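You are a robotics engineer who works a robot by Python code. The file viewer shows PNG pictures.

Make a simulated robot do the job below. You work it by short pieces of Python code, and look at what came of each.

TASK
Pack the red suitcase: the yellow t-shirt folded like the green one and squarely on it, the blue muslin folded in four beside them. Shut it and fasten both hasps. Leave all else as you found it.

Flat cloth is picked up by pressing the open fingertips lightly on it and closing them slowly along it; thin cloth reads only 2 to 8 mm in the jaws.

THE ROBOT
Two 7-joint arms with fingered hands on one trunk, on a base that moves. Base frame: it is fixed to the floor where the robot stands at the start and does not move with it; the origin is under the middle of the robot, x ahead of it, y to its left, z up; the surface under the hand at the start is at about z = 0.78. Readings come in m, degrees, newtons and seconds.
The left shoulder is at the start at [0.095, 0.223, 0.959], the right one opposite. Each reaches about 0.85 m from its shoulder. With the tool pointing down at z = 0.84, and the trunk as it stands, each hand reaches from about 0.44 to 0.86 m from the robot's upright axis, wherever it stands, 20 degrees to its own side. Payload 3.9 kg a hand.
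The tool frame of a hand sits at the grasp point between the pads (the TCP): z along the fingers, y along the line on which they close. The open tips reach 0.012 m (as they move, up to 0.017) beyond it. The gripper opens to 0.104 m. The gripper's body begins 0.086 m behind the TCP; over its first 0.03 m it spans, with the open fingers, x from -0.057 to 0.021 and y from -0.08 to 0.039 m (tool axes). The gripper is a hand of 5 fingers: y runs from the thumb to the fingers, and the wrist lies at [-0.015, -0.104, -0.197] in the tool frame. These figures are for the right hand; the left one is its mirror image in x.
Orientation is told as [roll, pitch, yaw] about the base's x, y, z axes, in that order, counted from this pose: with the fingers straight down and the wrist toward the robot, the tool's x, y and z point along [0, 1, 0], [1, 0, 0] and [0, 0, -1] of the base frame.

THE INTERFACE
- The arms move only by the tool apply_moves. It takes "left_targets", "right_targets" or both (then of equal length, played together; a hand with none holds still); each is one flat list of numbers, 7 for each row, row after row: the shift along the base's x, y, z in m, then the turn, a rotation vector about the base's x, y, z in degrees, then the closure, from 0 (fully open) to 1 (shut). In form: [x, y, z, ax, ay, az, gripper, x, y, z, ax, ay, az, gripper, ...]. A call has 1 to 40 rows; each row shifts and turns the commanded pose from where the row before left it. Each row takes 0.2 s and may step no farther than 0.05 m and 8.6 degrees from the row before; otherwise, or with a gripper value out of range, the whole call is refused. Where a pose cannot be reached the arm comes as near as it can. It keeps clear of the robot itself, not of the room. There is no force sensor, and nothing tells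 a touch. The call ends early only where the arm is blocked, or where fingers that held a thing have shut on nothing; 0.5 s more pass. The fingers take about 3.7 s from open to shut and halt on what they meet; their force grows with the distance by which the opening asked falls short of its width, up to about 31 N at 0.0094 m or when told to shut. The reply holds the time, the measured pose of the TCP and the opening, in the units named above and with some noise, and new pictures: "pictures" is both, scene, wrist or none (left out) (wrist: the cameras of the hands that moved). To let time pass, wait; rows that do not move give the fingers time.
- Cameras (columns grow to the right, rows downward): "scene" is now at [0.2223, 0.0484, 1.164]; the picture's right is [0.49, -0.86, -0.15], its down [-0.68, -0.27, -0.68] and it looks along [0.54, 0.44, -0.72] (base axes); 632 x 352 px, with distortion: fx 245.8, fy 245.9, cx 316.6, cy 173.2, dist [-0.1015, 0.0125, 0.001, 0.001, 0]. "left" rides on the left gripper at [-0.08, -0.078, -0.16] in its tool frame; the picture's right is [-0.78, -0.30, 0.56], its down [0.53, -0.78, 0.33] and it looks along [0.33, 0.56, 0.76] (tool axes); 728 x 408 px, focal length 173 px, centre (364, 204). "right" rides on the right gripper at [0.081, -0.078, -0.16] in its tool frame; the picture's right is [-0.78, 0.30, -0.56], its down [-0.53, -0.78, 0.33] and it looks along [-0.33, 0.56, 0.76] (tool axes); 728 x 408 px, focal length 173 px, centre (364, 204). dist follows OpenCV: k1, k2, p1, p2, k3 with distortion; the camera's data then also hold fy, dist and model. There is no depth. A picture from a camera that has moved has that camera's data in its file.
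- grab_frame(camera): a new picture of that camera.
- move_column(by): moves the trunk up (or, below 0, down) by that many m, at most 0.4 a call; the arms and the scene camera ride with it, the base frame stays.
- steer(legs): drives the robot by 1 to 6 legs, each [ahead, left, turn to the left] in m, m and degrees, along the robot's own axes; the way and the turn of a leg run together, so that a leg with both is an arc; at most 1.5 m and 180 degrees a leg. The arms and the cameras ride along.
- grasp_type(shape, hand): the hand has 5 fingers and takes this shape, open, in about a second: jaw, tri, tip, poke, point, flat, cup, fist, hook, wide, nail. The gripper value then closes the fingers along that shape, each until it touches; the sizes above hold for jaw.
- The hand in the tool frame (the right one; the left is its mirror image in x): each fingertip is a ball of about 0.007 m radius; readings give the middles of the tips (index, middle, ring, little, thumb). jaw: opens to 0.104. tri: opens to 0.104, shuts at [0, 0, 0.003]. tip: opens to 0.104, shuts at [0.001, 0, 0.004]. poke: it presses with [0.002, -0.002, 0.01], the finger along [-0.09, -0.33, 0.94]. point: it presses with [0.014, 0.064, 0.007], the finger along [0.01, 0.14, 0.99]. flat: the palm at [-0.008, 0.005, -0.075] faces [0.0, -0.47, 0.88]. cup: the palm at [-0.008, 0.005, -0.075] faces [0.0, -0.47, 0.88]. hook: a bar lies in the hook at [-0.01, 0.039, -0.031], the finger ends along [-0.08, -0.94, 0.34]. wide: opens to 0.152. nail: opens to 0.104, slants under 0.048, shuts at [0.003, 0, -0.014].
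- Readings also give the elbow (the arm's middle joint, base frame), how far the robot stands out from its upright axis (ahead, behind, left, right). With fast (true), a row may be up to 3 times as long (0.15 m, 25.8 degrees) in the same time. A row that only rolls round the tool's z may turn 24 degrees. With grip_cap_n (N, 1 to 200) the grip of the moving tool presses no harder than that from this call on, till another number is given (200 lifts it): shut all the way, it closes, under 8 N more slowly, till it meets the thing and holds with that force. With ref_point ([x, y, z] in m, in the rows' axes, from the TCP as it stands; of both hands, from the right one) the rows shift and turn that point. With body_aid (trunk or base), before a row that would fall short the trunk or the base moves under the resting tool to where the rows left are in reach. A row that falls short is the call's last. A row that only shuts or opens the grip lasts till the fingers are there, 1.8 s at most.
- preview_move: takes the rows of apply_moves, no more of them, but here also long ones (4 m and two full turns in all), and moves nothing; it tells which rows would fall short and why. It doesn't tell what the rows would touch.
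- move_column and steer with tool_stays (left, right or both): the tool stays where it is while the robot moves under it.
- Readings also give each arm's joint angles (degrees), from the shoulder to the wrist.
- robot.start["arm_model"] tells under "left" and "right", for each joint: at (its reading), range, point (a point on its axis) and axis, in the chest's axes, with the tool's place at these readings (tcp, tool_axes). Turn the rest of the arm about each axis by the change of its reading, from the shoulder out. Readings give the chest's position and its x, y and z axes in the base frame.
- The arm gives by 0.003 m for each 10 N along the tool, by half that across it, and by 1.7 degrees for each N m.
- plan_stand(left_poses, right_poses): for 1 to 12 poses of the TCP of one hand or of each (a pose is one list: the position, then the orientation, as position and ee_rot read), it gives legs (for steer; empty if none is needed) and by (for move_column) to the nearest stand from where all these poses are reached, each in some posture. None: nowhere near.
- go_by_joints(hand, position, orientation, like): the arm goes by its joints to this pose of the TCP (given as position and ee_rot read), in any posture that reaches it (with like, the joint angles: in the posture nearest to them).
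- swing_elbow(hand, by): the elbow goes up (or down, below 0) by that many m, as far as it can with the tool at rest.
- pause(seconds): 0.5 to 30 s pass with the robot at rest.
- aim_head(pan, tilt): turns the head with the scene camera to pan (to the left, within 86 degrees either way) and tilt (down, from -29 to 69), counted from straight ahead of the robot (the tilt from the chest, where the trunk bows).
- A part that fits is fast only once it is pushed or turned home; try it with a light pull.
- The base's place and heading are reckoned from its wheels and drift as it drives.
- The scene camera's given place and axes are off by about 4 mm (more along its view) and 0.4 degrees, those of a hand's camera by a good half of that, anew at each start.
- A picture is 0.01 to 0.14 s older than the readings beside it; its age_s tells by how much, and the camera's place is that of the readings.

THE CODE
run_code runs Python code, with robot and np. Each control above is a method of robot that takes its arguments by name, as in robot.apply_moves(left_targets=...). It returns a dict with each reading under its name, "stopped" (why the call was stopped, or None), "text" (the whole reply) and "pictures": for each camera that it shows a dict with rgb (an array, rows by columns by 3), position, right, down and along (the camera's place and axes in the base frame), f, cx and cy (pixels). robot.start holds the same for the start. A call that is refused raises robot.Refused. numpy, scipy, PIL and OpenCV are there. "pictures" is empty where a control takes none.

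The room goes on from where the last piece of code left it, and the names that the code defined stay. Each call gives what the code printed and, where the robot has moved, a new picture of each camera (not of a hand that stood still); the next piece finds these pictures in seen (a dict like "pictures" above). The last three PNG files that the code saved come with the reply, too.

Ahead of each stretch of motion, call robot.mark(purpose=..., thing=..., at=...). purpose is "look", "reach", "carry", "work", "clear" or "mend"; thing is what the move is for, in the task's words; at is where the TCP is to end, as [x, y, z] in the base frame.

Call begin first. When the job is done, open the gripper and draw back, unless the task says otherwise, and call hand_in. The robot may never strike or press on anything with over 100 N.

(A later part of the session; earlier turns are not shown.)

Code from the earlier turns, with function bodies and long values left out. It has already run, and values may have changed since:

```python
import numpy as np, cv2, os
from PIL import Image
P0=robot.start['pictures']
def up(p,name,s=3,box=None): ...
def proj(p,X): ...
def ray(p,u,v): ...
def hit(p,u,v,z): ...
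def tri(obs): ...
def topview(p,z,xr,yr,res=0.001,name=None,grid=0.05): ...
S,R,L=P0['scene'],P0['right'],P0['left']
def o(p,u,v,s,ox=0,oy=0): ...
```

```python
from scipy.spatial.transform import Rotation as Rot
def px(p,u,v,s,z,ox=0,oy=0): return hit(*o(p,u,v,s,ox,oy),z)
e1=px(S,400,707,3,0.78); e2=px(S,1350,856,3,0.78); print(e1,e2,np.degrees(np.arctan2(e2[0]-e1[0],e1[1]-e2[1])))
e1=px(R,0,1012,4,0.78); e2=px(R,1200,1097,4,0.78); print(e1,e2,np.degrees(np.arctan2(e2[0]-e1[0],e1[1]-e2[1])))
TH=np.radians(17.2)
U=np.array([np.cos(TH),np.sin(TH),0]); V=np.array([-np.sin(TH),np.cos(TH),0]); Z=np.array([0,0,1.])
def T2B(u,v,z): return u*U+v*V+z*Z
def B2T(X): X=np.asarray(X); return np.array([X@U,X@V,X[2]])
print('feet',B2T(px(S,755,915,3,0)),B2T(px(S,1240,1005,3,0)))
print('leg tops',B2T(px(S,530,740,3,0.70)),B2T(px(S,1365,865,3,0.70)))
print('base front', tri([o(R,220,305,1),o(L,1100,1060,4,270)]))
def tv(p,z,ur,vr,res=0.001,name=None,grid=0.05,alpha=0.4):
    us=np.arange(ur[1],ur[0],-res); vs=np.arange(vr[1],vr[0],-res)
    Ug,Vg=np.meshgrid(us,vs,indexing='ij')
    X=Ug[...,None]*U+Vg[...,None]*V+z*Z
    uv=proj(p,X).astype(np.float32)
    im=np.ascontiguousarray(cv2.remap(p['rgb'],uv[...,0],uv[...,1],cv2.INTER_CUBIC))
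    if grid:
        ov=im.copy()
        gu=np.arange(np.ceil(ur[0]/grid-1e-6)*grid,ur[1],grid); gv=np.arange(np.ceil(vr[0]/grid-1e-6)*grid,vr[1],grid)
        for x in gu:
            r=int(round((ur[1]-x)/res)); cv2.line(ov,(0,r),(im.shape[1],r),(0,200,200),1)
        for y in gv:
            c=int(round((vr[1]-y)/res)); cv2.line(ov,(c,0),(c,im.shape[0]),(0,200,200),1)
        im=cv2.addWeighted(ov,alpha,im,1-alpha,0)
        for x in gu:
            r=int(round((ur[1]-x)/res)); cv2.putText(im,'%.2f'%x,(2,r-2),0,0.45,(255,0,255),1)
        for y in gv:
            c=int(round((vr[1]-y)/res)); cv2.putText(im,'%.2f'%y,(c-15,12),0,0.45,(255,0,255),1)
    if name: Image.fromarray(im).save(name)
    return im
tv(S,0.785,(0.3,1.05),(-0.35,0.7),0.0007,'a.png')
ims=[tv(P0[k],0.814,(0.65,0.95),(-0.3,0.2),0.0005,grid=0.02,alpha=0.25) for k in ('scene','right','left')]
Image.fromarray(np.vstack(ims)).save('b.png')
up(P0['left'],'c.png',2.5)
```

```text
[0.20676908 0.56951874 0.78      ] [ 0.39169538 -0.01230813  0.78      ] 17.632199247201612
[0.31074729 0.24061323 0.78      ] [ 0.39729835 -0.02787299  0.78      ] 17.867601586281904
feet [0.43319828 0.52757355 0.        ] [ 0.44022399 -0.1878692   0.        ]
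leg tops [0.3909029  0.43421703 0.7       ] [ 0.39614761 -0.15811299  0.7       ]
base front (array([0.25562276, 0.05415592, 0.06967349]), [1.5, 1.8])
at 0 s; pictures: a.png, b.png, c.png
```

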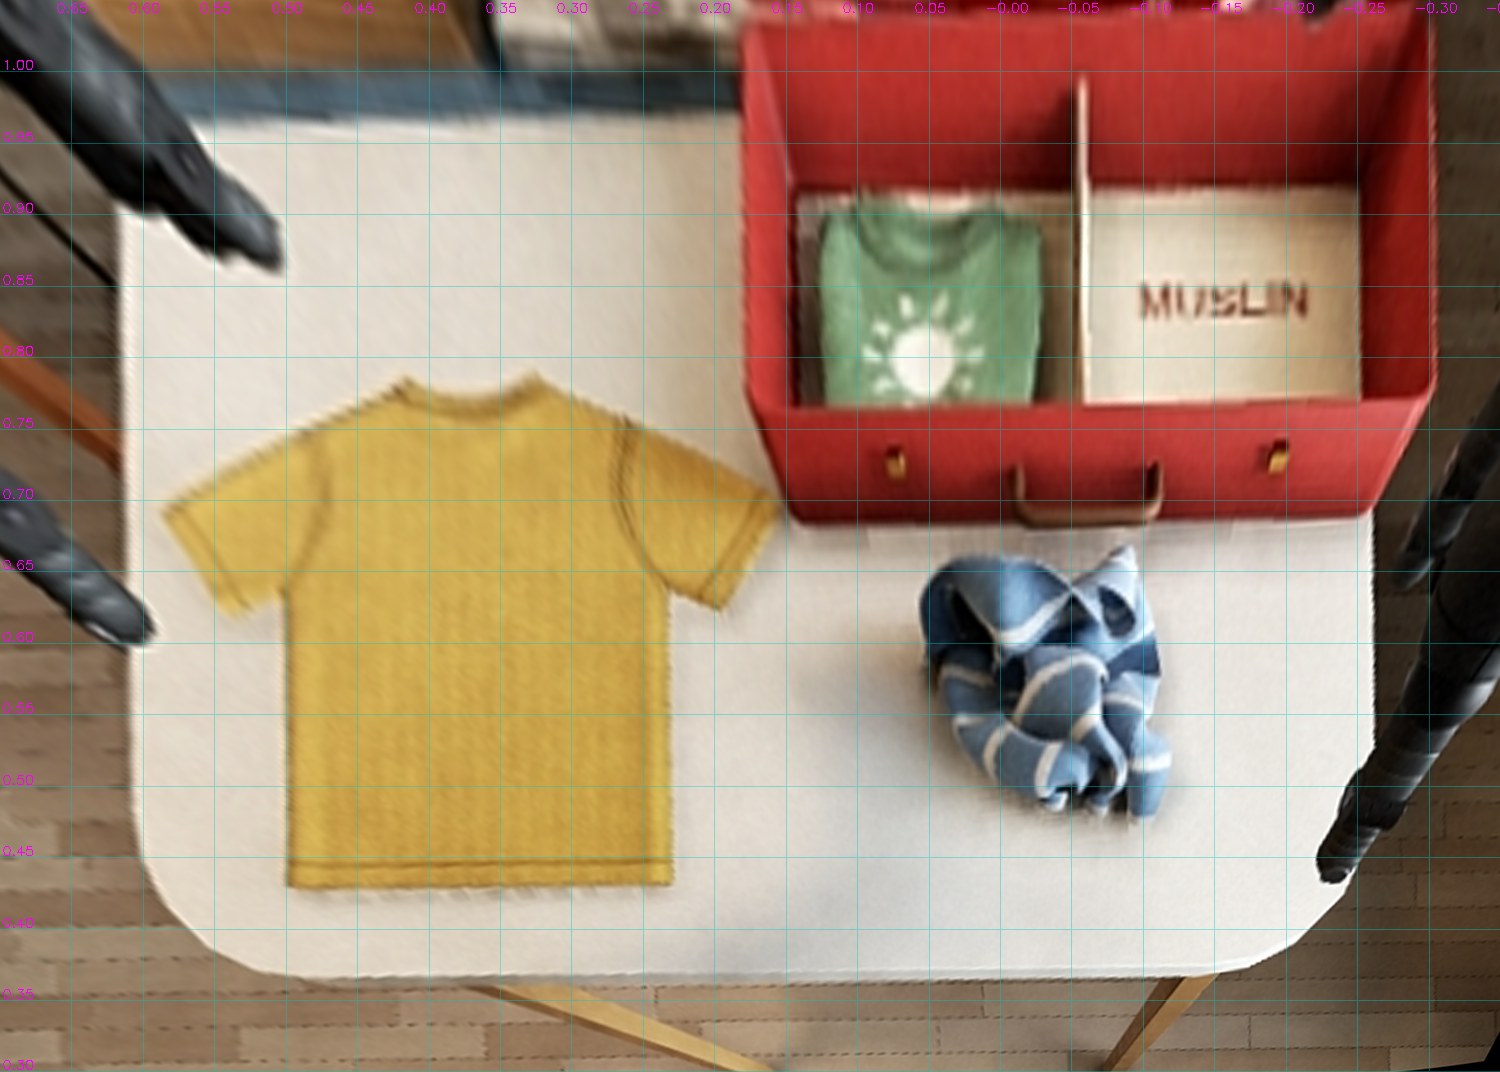

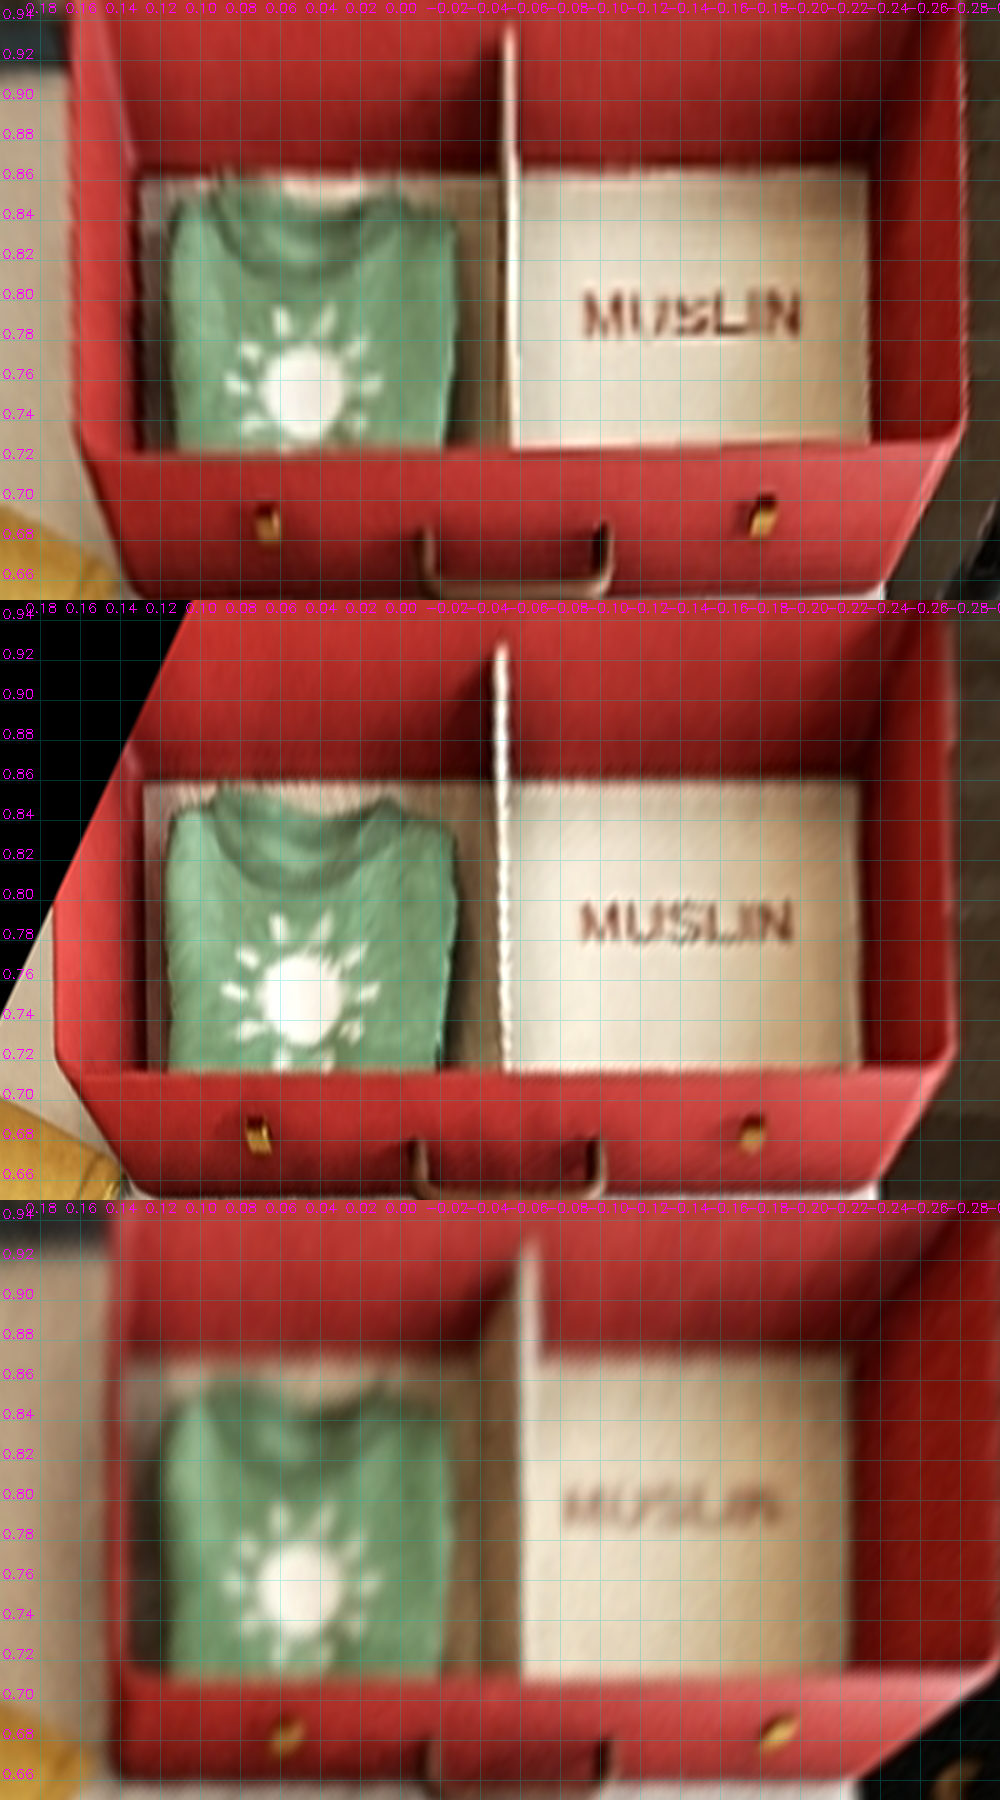

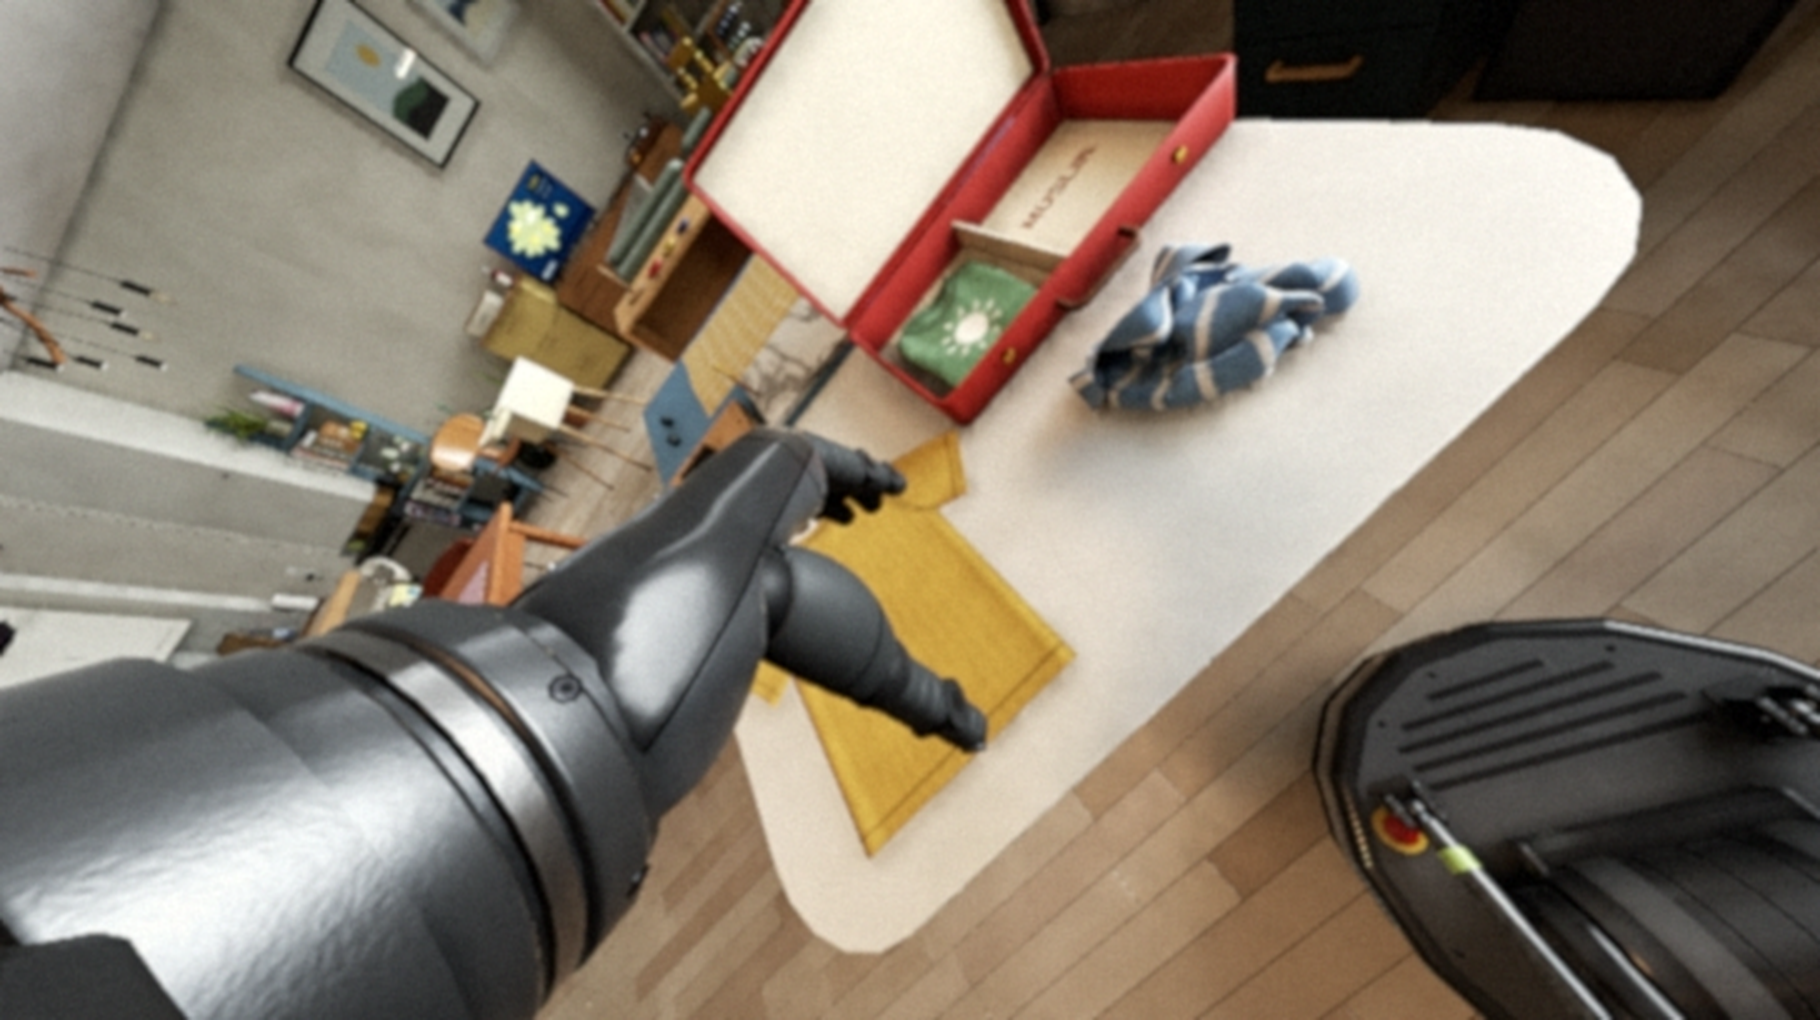

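```python
TH=np.radians(17.5)
U=np.array([np.cos(TH),np.sin(TH),0]); V=np.array([-np.sin(TH),np.cos(TH),0])
for nm,(a,b) in dict(green1=(112,560),green2=(0,660),white=(172,437),leg=(295,440)).items(): print(nm,B2T(px(S,a,b,3,0)).round(2))
print('estop',tri([o(R,102,372,1),o(L,1160,1328,4,270)]))
for zz in (0.15,0.25): print([px(R,a,b,1,zz).round(3) for a,b in ((183,307),(220,305),(245,313),(262,335),(268,370),(262,407),(100,350),(40,405))])
R0=np.array([[0,1,0],[1,0,0],[0,0,-1.]]).T
def Rb(rpy): return Rot.from_euler('xyz',rpy,degrees=True).as_matrix()@R0
def rpy_of(Rm): return Rot.from_matrix(Rm@R0.T).as_euler('xyz',degrees=True)
def RT(roll=0,pitch=0,yaw=0):
    # yaw first about z, then pitch about table v, roll about table u
    return (Rot.from_rotvec(U*np.radians(roll))*Rot.from_rotvec(V*np.radians(pitch))*Rot.from_rotvec(Z*(TH+np.radians(yaw)))).as_matrix()@R0
AM=robot.start['arm_model']
def fk(h,q):
    m=AM[h]; Rm=np.eye(3); t=np.zeros(3); pts=[]
    for i in range(7):
        a=np.array(m['axis'][i]); a/=np.linalg.norm(a); p=np.array(m['point'][i])
        pts.append(Rm@p+t)
        Ri=Rot.from_rotvec(a*np.radians(q[i]-m['at'][i])).as_matrix()
        t=Rm@(p-Ri@p)+t; Rm=Rm@Ri
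    return Rm@np.array(m['tcp'])+t, Rm@np.array(m['tool_axes']).T, pts
def pose(u,v,z,**k): return list(T2B(u,v,z))+list(rpy_of(RT(**k)))
Lp=[pose(.45,.24,.795,yaw=-80),pose(.45,.35,.80,yaw=-80),pose(.67,.54,.795,yaw=-70),pose(.67,.33,.81,yaw=-80),pose(.755,.42,.80,yaw=-55),pose(.46,.42,.81,yaw=-55),pose(.6,.42,.93,yaw=-55)]
Rp=[pose(.45,.49,.795,yaw=80),pose(.45,.38,.80,yaw=80),pose(.67,.19,.795,yaw=70),pose(.67,.40,.81,yaw=80),pose(.755,.31,.80,yaw=55),pose(.46,.31,.81,yaw=55),pose(.6,.31,.93,yaw=55)]
print(robot.plan_stand(left_poses=Lp,right_poses=Rp))
```

```text
green1 [0.92 3.21 0.  ]
green2 [0.52 3.24 0.  ]
white [1.53 3.75 0.  ]
leg [1.52 2.88 0.  ]
estop (array([0.08673061, 0.19173211, 0.29167785]), [3.4, 3.1])
[array([0.222, 0.152, 0.15 ]), array([0.259, 0.052, 0.15 ]), array([ 0.259, -0.045,  0.15 ]), array([ 0.208, -0.15 ,  0.15 ]), array([ 0.111, -0.237,  0.15 ]), array([ 0.011, -0.276,  0.15 ]), array([0.076, 0.256, 0.15 ]), array([-0.039,  0.272,  0.15 ])]
[array([0.236, 0.141, 0.25 ]), array([0.269, 0.052, 0.25 ]), array([ 0.269, -0.035,  0.25 ]), array([ 0.223, -0.129,  0.25 ]), array([ 0.137, -0.207,  0.25 ]), array([ 0.047, -0.242,  0.25 ]), array([0.105, 0.235, 0.25 ]), array([0.002, 0.249, 0.25 ])]
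{'stopped': None, 'text': 'legs: [[0.075, 0.225, 0.0], [0.0, 0.0, 30.0]]\nby: 0.0', 'legs': [[0.075, 0.225, 0.0], [0.0, 0.0, 30.0]], 'by': 0.0, 'pictures': {}}
at 0 s; pictures: scene
```

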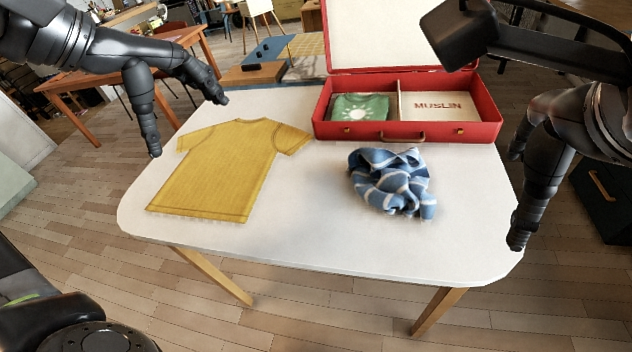

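```python
from scipy.optimize import least_squares
def fkf(h,q):
    m=AM[h]; Rm=np.eye(3); t=np.zeros(3); pts=[]
    for i in range(7):
        a=AX[h][i]; p=PT[h][i]; pts.append(Rm@p+t)
        th=np.radians(q[i]-m['at'][i]); K=KK[h][i]
        Ri=np.eye(3)+np.sin(th)*K+(1-np.cos(th))*(K@K)
        t=Rm@(p-Ri@p)+t; Rm=Rm@Ri
    return Rm@np.array(m['tcp'])+t, Rm@np.array(m['tool_axes']).T, pts
AX={h:[np.array(a)/np.linalg.norm(a) for a in AM[h]['axis']] for h in AM}; PT={h:[np.array(a) for a in AM[h]['point']] for h in AM}
KK={h:[np.array([[0,-a[2],a[1]],[a[2],0,-a[0]],[-a[1],a[0],0]]) for a in AX[h]] for h in AM}
def ik(h,p,Rm,cp,cR,q0,w=0.002):
    pc=cR.T@(p-cp); Rc=cR.T@Rm; rg=np.array(AM[h]['range']); q0=np.clip(q0,rg[:,0]+1,rg[:,1]-1)
    def f(q):
        a,b,_=fkf(h,q); return np.r_[(a-pc)*10,Rot.from_matrix(b@Rc.T).as_rotvec(),w*np.radians(q-q0)]
    s=least_squares(f,q0,bounds=(rg[:,0],rg[:,1]),max_nfev=60)
    a,b,pts=fkf(h,s.x)
    return s.x,np.linalg.norm(a-pc),np.degrees(np.linalg.norm(Rot.from_matrix(b@Rc.T).as_rotvec())),cR@pts[3]+cp
cR0=np.array(robot.start['chest axes']).T; cp0=np.array(robot.start['chest position'])
Rz=Rot.from_rotvec(Z*TH).as_matrix()
for u0,dz in ((0.05,0),(0.05,0.12),(0.09,0.0),(0.09,0.12),(0.09,0.2)):
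    cp=T2B(u0,0.365,0)+Rz@cp0+dz*Z; cR=Rz@cR0
    print(u0,dz)
    for P in Lp:
        q,e,er,el=ik('left',np.array(P[:3]),Rb(P[3:]),cp,cR,np.array([70,60,40,110,100,-70,60.]))
        print('  ',B2T(P[:3]).round(2),q.round(0),round(e,3),round(er,1),B2T(el).round(2))
```

```text
0.05 0
   [0.45 0.24 0.8 ] [ 87.   8. -64. 111.  69. -82.  14.] 0.0 0.0 [0.46 0.62 0.86]
   [0.45 0.35 0.8 ] [ 75.  20. -47. 124.  73. -94.   6.] 0.0 0.0 [0.42 0.69 0.8 ]
   [0.67 0.54 0.8 ] [ 78.  29. -29.  80.  75. -96. -36.] 0.0 0.0 [0.41 0.74 0.83]
   [0.67 0.33 0.81] [ 88.   5. -42.  68.  71. -90. -32.] 0.0 0.0 [0.46 0.6  0.86]
   [0.76 0.42 0.8 ] [ 91.  12. -42.  59.  64. -81. -22.] 0.0 0.0 [0.46 0.64 0.88]
   [0.46 0.42 0.81] [ 74.  31. -41. 134.  67. -98.  26.] 0.0 0.0 [0.39 0.75 0.81]
   [0.6  0.42 0.93] [ 97.  24. -43.  97.  77. -97.   9.] 0.0 0.0 [0.45 0.71 0.92]
0.05 0.12
   [0.45 0.24 0.8 ] [ 67.   9. -65. 110.  52. -79.   3.] 0.0 0.0 [0.4  0.62 0.87]
   [0.45 0.35 0.8 ] [ 59.  25. -54. 122.  59. -82.  -5.] 0.0 0.0 [0.36 0.71 0.86]
   [0.67 0.54 0.8 ] [ 66.  29. -31.  78.  72. -85. -45.] 0.0 0.0 [0.38 0.74 0.9 ]
   [0.67 0.33 0.81] [ 76.   6. -44.  67.  66. -80. -39.] 0.0 0.0 [0.43 0.61 0.92]
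   [0.76 0.42 0.8 ] [ 78.  10. -39.  57.  58. -72. -29.] 0.0 0.0 [0.44 0.63 0.93]
   [0.46 0.42 0.81] [ 54.  35. -47. 133.  49. -85.  16.] 0.0 0.0 [0.32 0.76 0.86]
   [0.6  0.42 0.93] [ 78.  25. -41. 105.  65. -91.   4.] 0.0 0.0 [0.42 0.71 0.95]
0.09 0.0
   [0.45 0.24 0.8 ] [ 90.   8. -68. 118.  68. -80.  23.] 0.0 0.0 [0.5  0.62 0.87]
   [0.45 0.35 0.8 ] [ 75.  20. -49. 132.  73. -94.  13.] 0.0 0.0 [0.46 0.69 0.8 ]
   [0.67 0.54 0.8 ] [ 74.  33. -28.  92.  78. -96. -30.] 0.0 0.0 [0.43 0.76 0.82]
   [0.67 0.33 0.81] [ 85.   8. -43.  80.  71. -91. -24.] 0.0 0.0 [0.49 0.62 0.85]
   [0.76 0.42 0.8 ] [ 86.  16. -41.  74.  63. -85. -15.] 0.0 0.0 [0.49 0.67 0.85]
   [0.46 0.42 0.81] [  74.   31.  -42.  142.   68. -101.   34.] 0.0 0.0 [0.43 0.75 0.81]
   [0.6  0.42 0.93] [  93.   23.  -37.  106.   75. -104.   14.] 0.0 0.0 [0.49 0.7  0.9 ]
0.09 0.12
   [0.45 0.24 0.8 ] [ 66.   9. -69. 116.  49. -80.  10.] 0.0 0.0 [0.43 0.62 0.87]
   [0.45 0.35 0.8 ] [ 57.  26. -56. 130.  56. -83.   1.] 0.0 0.0 [0.39 0.72 0.85]
   [0.67 0.54 0.8 ] [ 61.  34. -31.  90.  73. -84. -39.] 0.0 0.0 [0.39 0.76 0.89]
   [0.67 0.33 0.81] [ 73.  10. -47.  79.  66. -81. -31.] 0.0 0.0 [0.46 0.63 0.91]
   [0.76 0.42 0.8 ] [ 73.  16. -42.  72.  58. -74. -21.] 0.0 0.0 [0.46 0.66 0.91]
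   [0.46 0.42 0.81] [ 51.  36. -48. 141.  46. -87.  20.] 0.0 0.0 [0.35 0.77 0.86]
   [0.6  0.42 0.93] [ 76.  27. -41. 114.  66. -93.  10.] 0.0 0.0 [0.45 0.73 0.94]
0.09 0.2
   [0.45 0.24 0.8 ] [ 55.  11. -70. 110.  41. -73.   1.] 0.0 0.0 [0.39 0.63 0.9 ]
   [0.45 0.35 0.8 ] [ 44.  26. -55. 123.  47. -76. -11.] 0.0 0.0 [0.33 0.72 0.89]
   [0.67 0.54 0.8 ] [ 54.  32. -32.  84.  70. -76. -47.] 0.0 0.0 [0.37 0.75 0.94]
   [0.67 0.33 0.81] [ 66.  10. -48.  74.  63. -73. -38.] 0.0 0.0 [0.44 0.63 0.95]
   [0.76 0.42 0.8 ] [ 67.  14. -42.  65.  56. -66. -27.] 0.0 0.0 [0.44 0.65 0.96]
   [0.46 0.42 0.81] [ 34.  35. -46. 134.  34. -78.   9.] 0.0 0.0 [0.28 0.76 0.9 ]
   [0.6  0.42 0.93] [ 66.  29. -44. 114.  58. -85.   6.] 0.0 0.0 [0.41 0.74 0.98]
at 0 s; pictures: none, as the robot has not moved
```

```python
robot.mark(purpose="reach",thing="yellow t-shirt",at=list(T2B(0.67,0.19,0.80)))
r=robot.move_column(by=0.2); print(r['text'])
def grab(c): return robot.grab_frame(camera=c)['pictures'][c]
P1={c:grab(c) for c in ('scene','left','right')}
up(P1['scene'],'a.png',3)
ims=[tv(P1[k],0.81,(0.62,0.95),(-0.3,0.2),0.0005,grid=0.02,alpha=0.25) for k in ('scene','right','left')]
Image.fromarray(np.vstack(ims)).save('b.png')
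```

```text
time: 3.1
left_position: [0.3601, 0.3526, 1.2075]
left_ee_rot: [-0.1, -0.2, -0.1]
left_finger_gap: 0.1037
left_shape: jaw
left_fingertips: [[-0.006, 0.0577, 0.0029], [0.0112, 0.0581, 0.0042], [0.0276, 0.0603, 0.0002], [0.0429, 0.0569, -0.0186], [0.0005, -0.0593, 0.002]]
left_joint angles: [15.5, 114.8, 17.0, 119.3, 106.4, -71.9, 35.3]
left_elbow: [0.004, 0.518, 1.327]
right_position: [0.4352, -0.0298, 1.1524]
right_ee_rot: [-0.2, 0.1, 0.0]
right_finger_gap: 0.1037
right_shape: jaw
right_fingertips: [[0.0071, 0.0574, 0.0027], [-0.0115, 0.059, 0.0038], [-0.0285, 0.0587, -0.0003], [-0.0434, 0.0571, -0.0195], [-0.0004, -0.0588, 0.0018]]
right_joint angles: [112.7, 24.9, -81.6, 110.0, -103.3, 96.3, -96.8]
right_elbow: [0.304, -0.343, 1.295]
trunk travel left (down, up): [-0.298, 0.093]
robot x, y, heading: [0.0003, -0.001, 0.3]
stands out: [0.51, 0.37, 0.6, 0.4]
chest position: [-0.0199, 0.0018, 1.1841]
chest axes: [[0.9995, -0.0001, -0.0331], [0.0, 1.0, -0.0015], [0.0331, 0.0015, 0.9995]]
head pan, tilt: [30.9, 31.2]
at 3 s; pictures: scene, right, left, a.png, b.png
```

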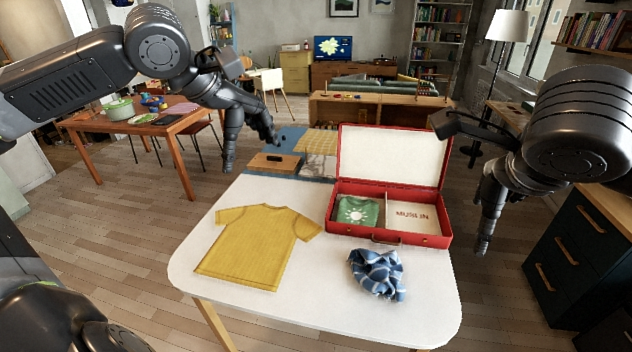

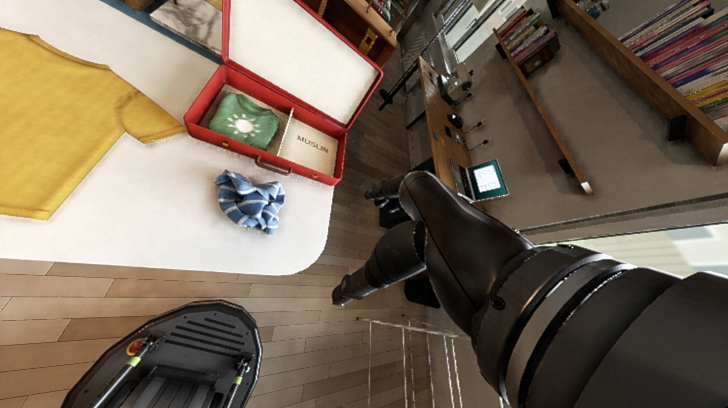

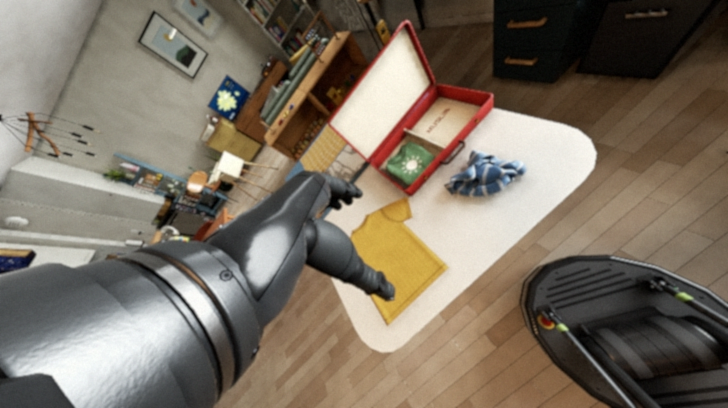

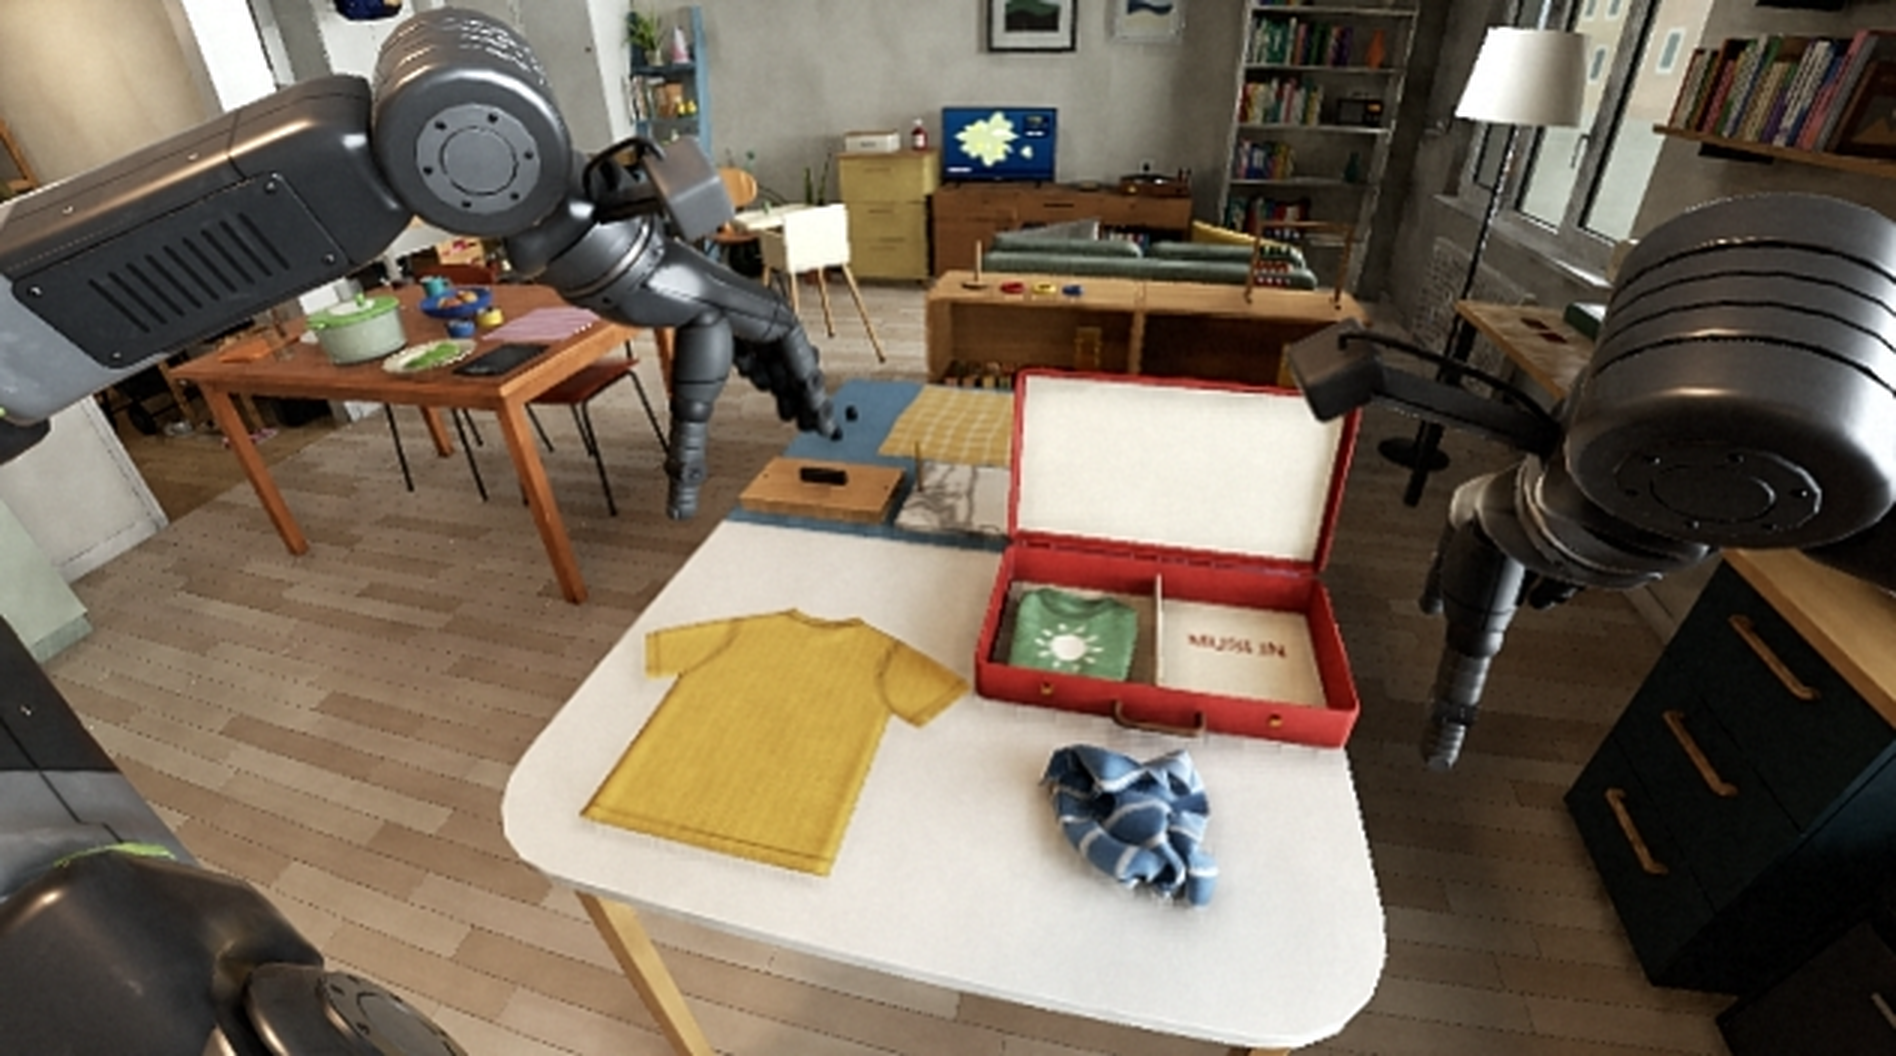

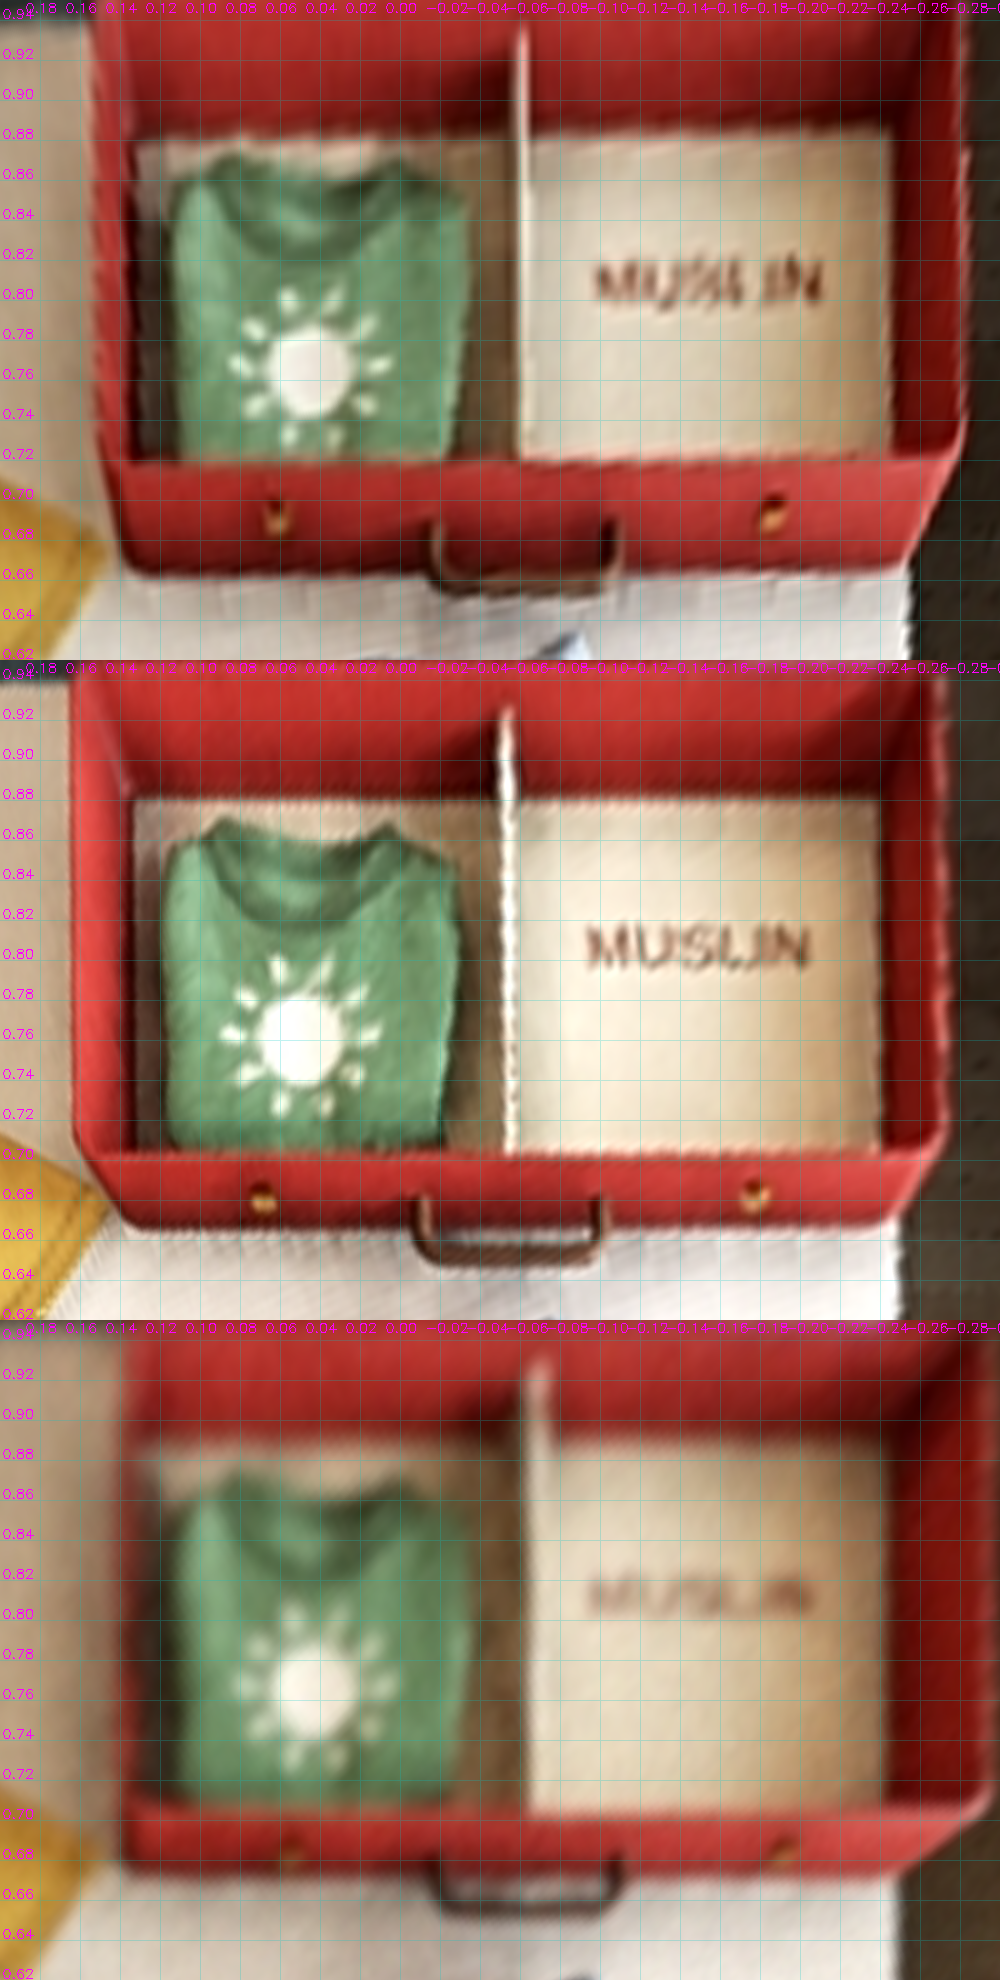

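```python
ST={}
def upd(r):
    for k,v in r.items():
        if k not in('pictures','text'): ST[k]=v
    return r
upd(r)
def drive_to(u,v,head_rel=0.0,**kw):
    x,y,h=ST['robot x, y, heading']; tgt=T2B(u,v,0); th=TH+np.radians(head_rel)-np.radians(h)
    c,s=np.cos(np.radians(h)),np.sin(np.radians(h)); d=np.array([[c,s],[-s,c]])@(tgt[:2]-[x,y])
    Vm=np.eye(2) if abs(th)<1e-4 else np.array([[np.sin(th),-(1-np.cos(th))],[1-np.cos(th),np.sin(th)]])/th
    a=np.linalg.solve(Vm,d); print('leg',a,np.degrees(th))
    return upd(robot.steer(legs=[[float(a[0]),float(a[1]),float(np.degrees(th))]],**kw))
r=drive_to(0.125,0.355); print(r['stopped'],r['robot x, y, heading'],B2T(list(r['robot x, y, heading'][:2])+[0]))
r=upd(robot.aim_head(pan=0,tilt=52)); print(r['text'])
P2={c:grab(c) for c in ('scene','left','right')}
up(P2['scene'],'a.png',3)
tv(P2['scene'],0.785,(0.35,1.0),(-0.3,0.7),0.0007,'b.png')
tv(P2['right'],0.785,(0.35,1.0),(-0.3,0.7),0.0007,'c.png')
```

```text
leg [0.07063274 0.37213055] 17.2
None [0.0141, 0.3788, 17.0] [0.12735477 0.35702803 0.        ]
time: 7.8
left_position: [0.2532, 0.8247, 1.2083]
left_ee_rot: [-0.1, -0.2, 17.0]
left_finger_gap: 0.1037
left_shape: jaw
left_fingertips: [[-0.006, 0.0577, 0.0029], [0.0112, 0.0581, 0.0042], [0.0276, 0.0603, 0.0002], [0.0429, 0.0569, -0.0186], [0.0005, -0.0593, 0.002]]
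left_joint angles: [15.5, 114.8, 17.0, 119.2, 106.5, -72.0, 35.2]
left_elbow: [-0.135, 0.878, 1.327]
right_position: [0.4383, 0.4812, 1.1541]
right_ee_rot: [-0.1, 0.0, 17.2]
right_finger_gap: 0.1037
right_shape: jaw
right_fingertips: [[0.0071, 0.0574, 0.0027], [-0.0115, 0.059, 0.0038], [-0.0285, 0.0587, -0.0003], [-0.0434, 0.0571, -0.0195], [-0.0004, -0.0588, 0.0018]]
right_joint angles: [112.9, 24.9, -81.5, 109.9, -103.2, 96.4, -96.9]
right_elbow: [0.405, 0.143, 1.296]
trunk travel left (down, up): [-0.299, 0.093]
robot x, y, heading: [0.0141, 0.3787, 17.0]
stands out: [0.51, 0.37, 0.6, 0.4]
chest position: [-0.0061, 0.3772, 1.1842]
chest axes: [[0.955, 0.2946, -0.0328], [-0.2948, 0.9555, -0.0014], [0.0309, 0.011, 0.9995]]
head pan, tilt: [0.1, 51.9]
at 8 s; pictures: scene, right, left, a.png, b.png, c.png
```

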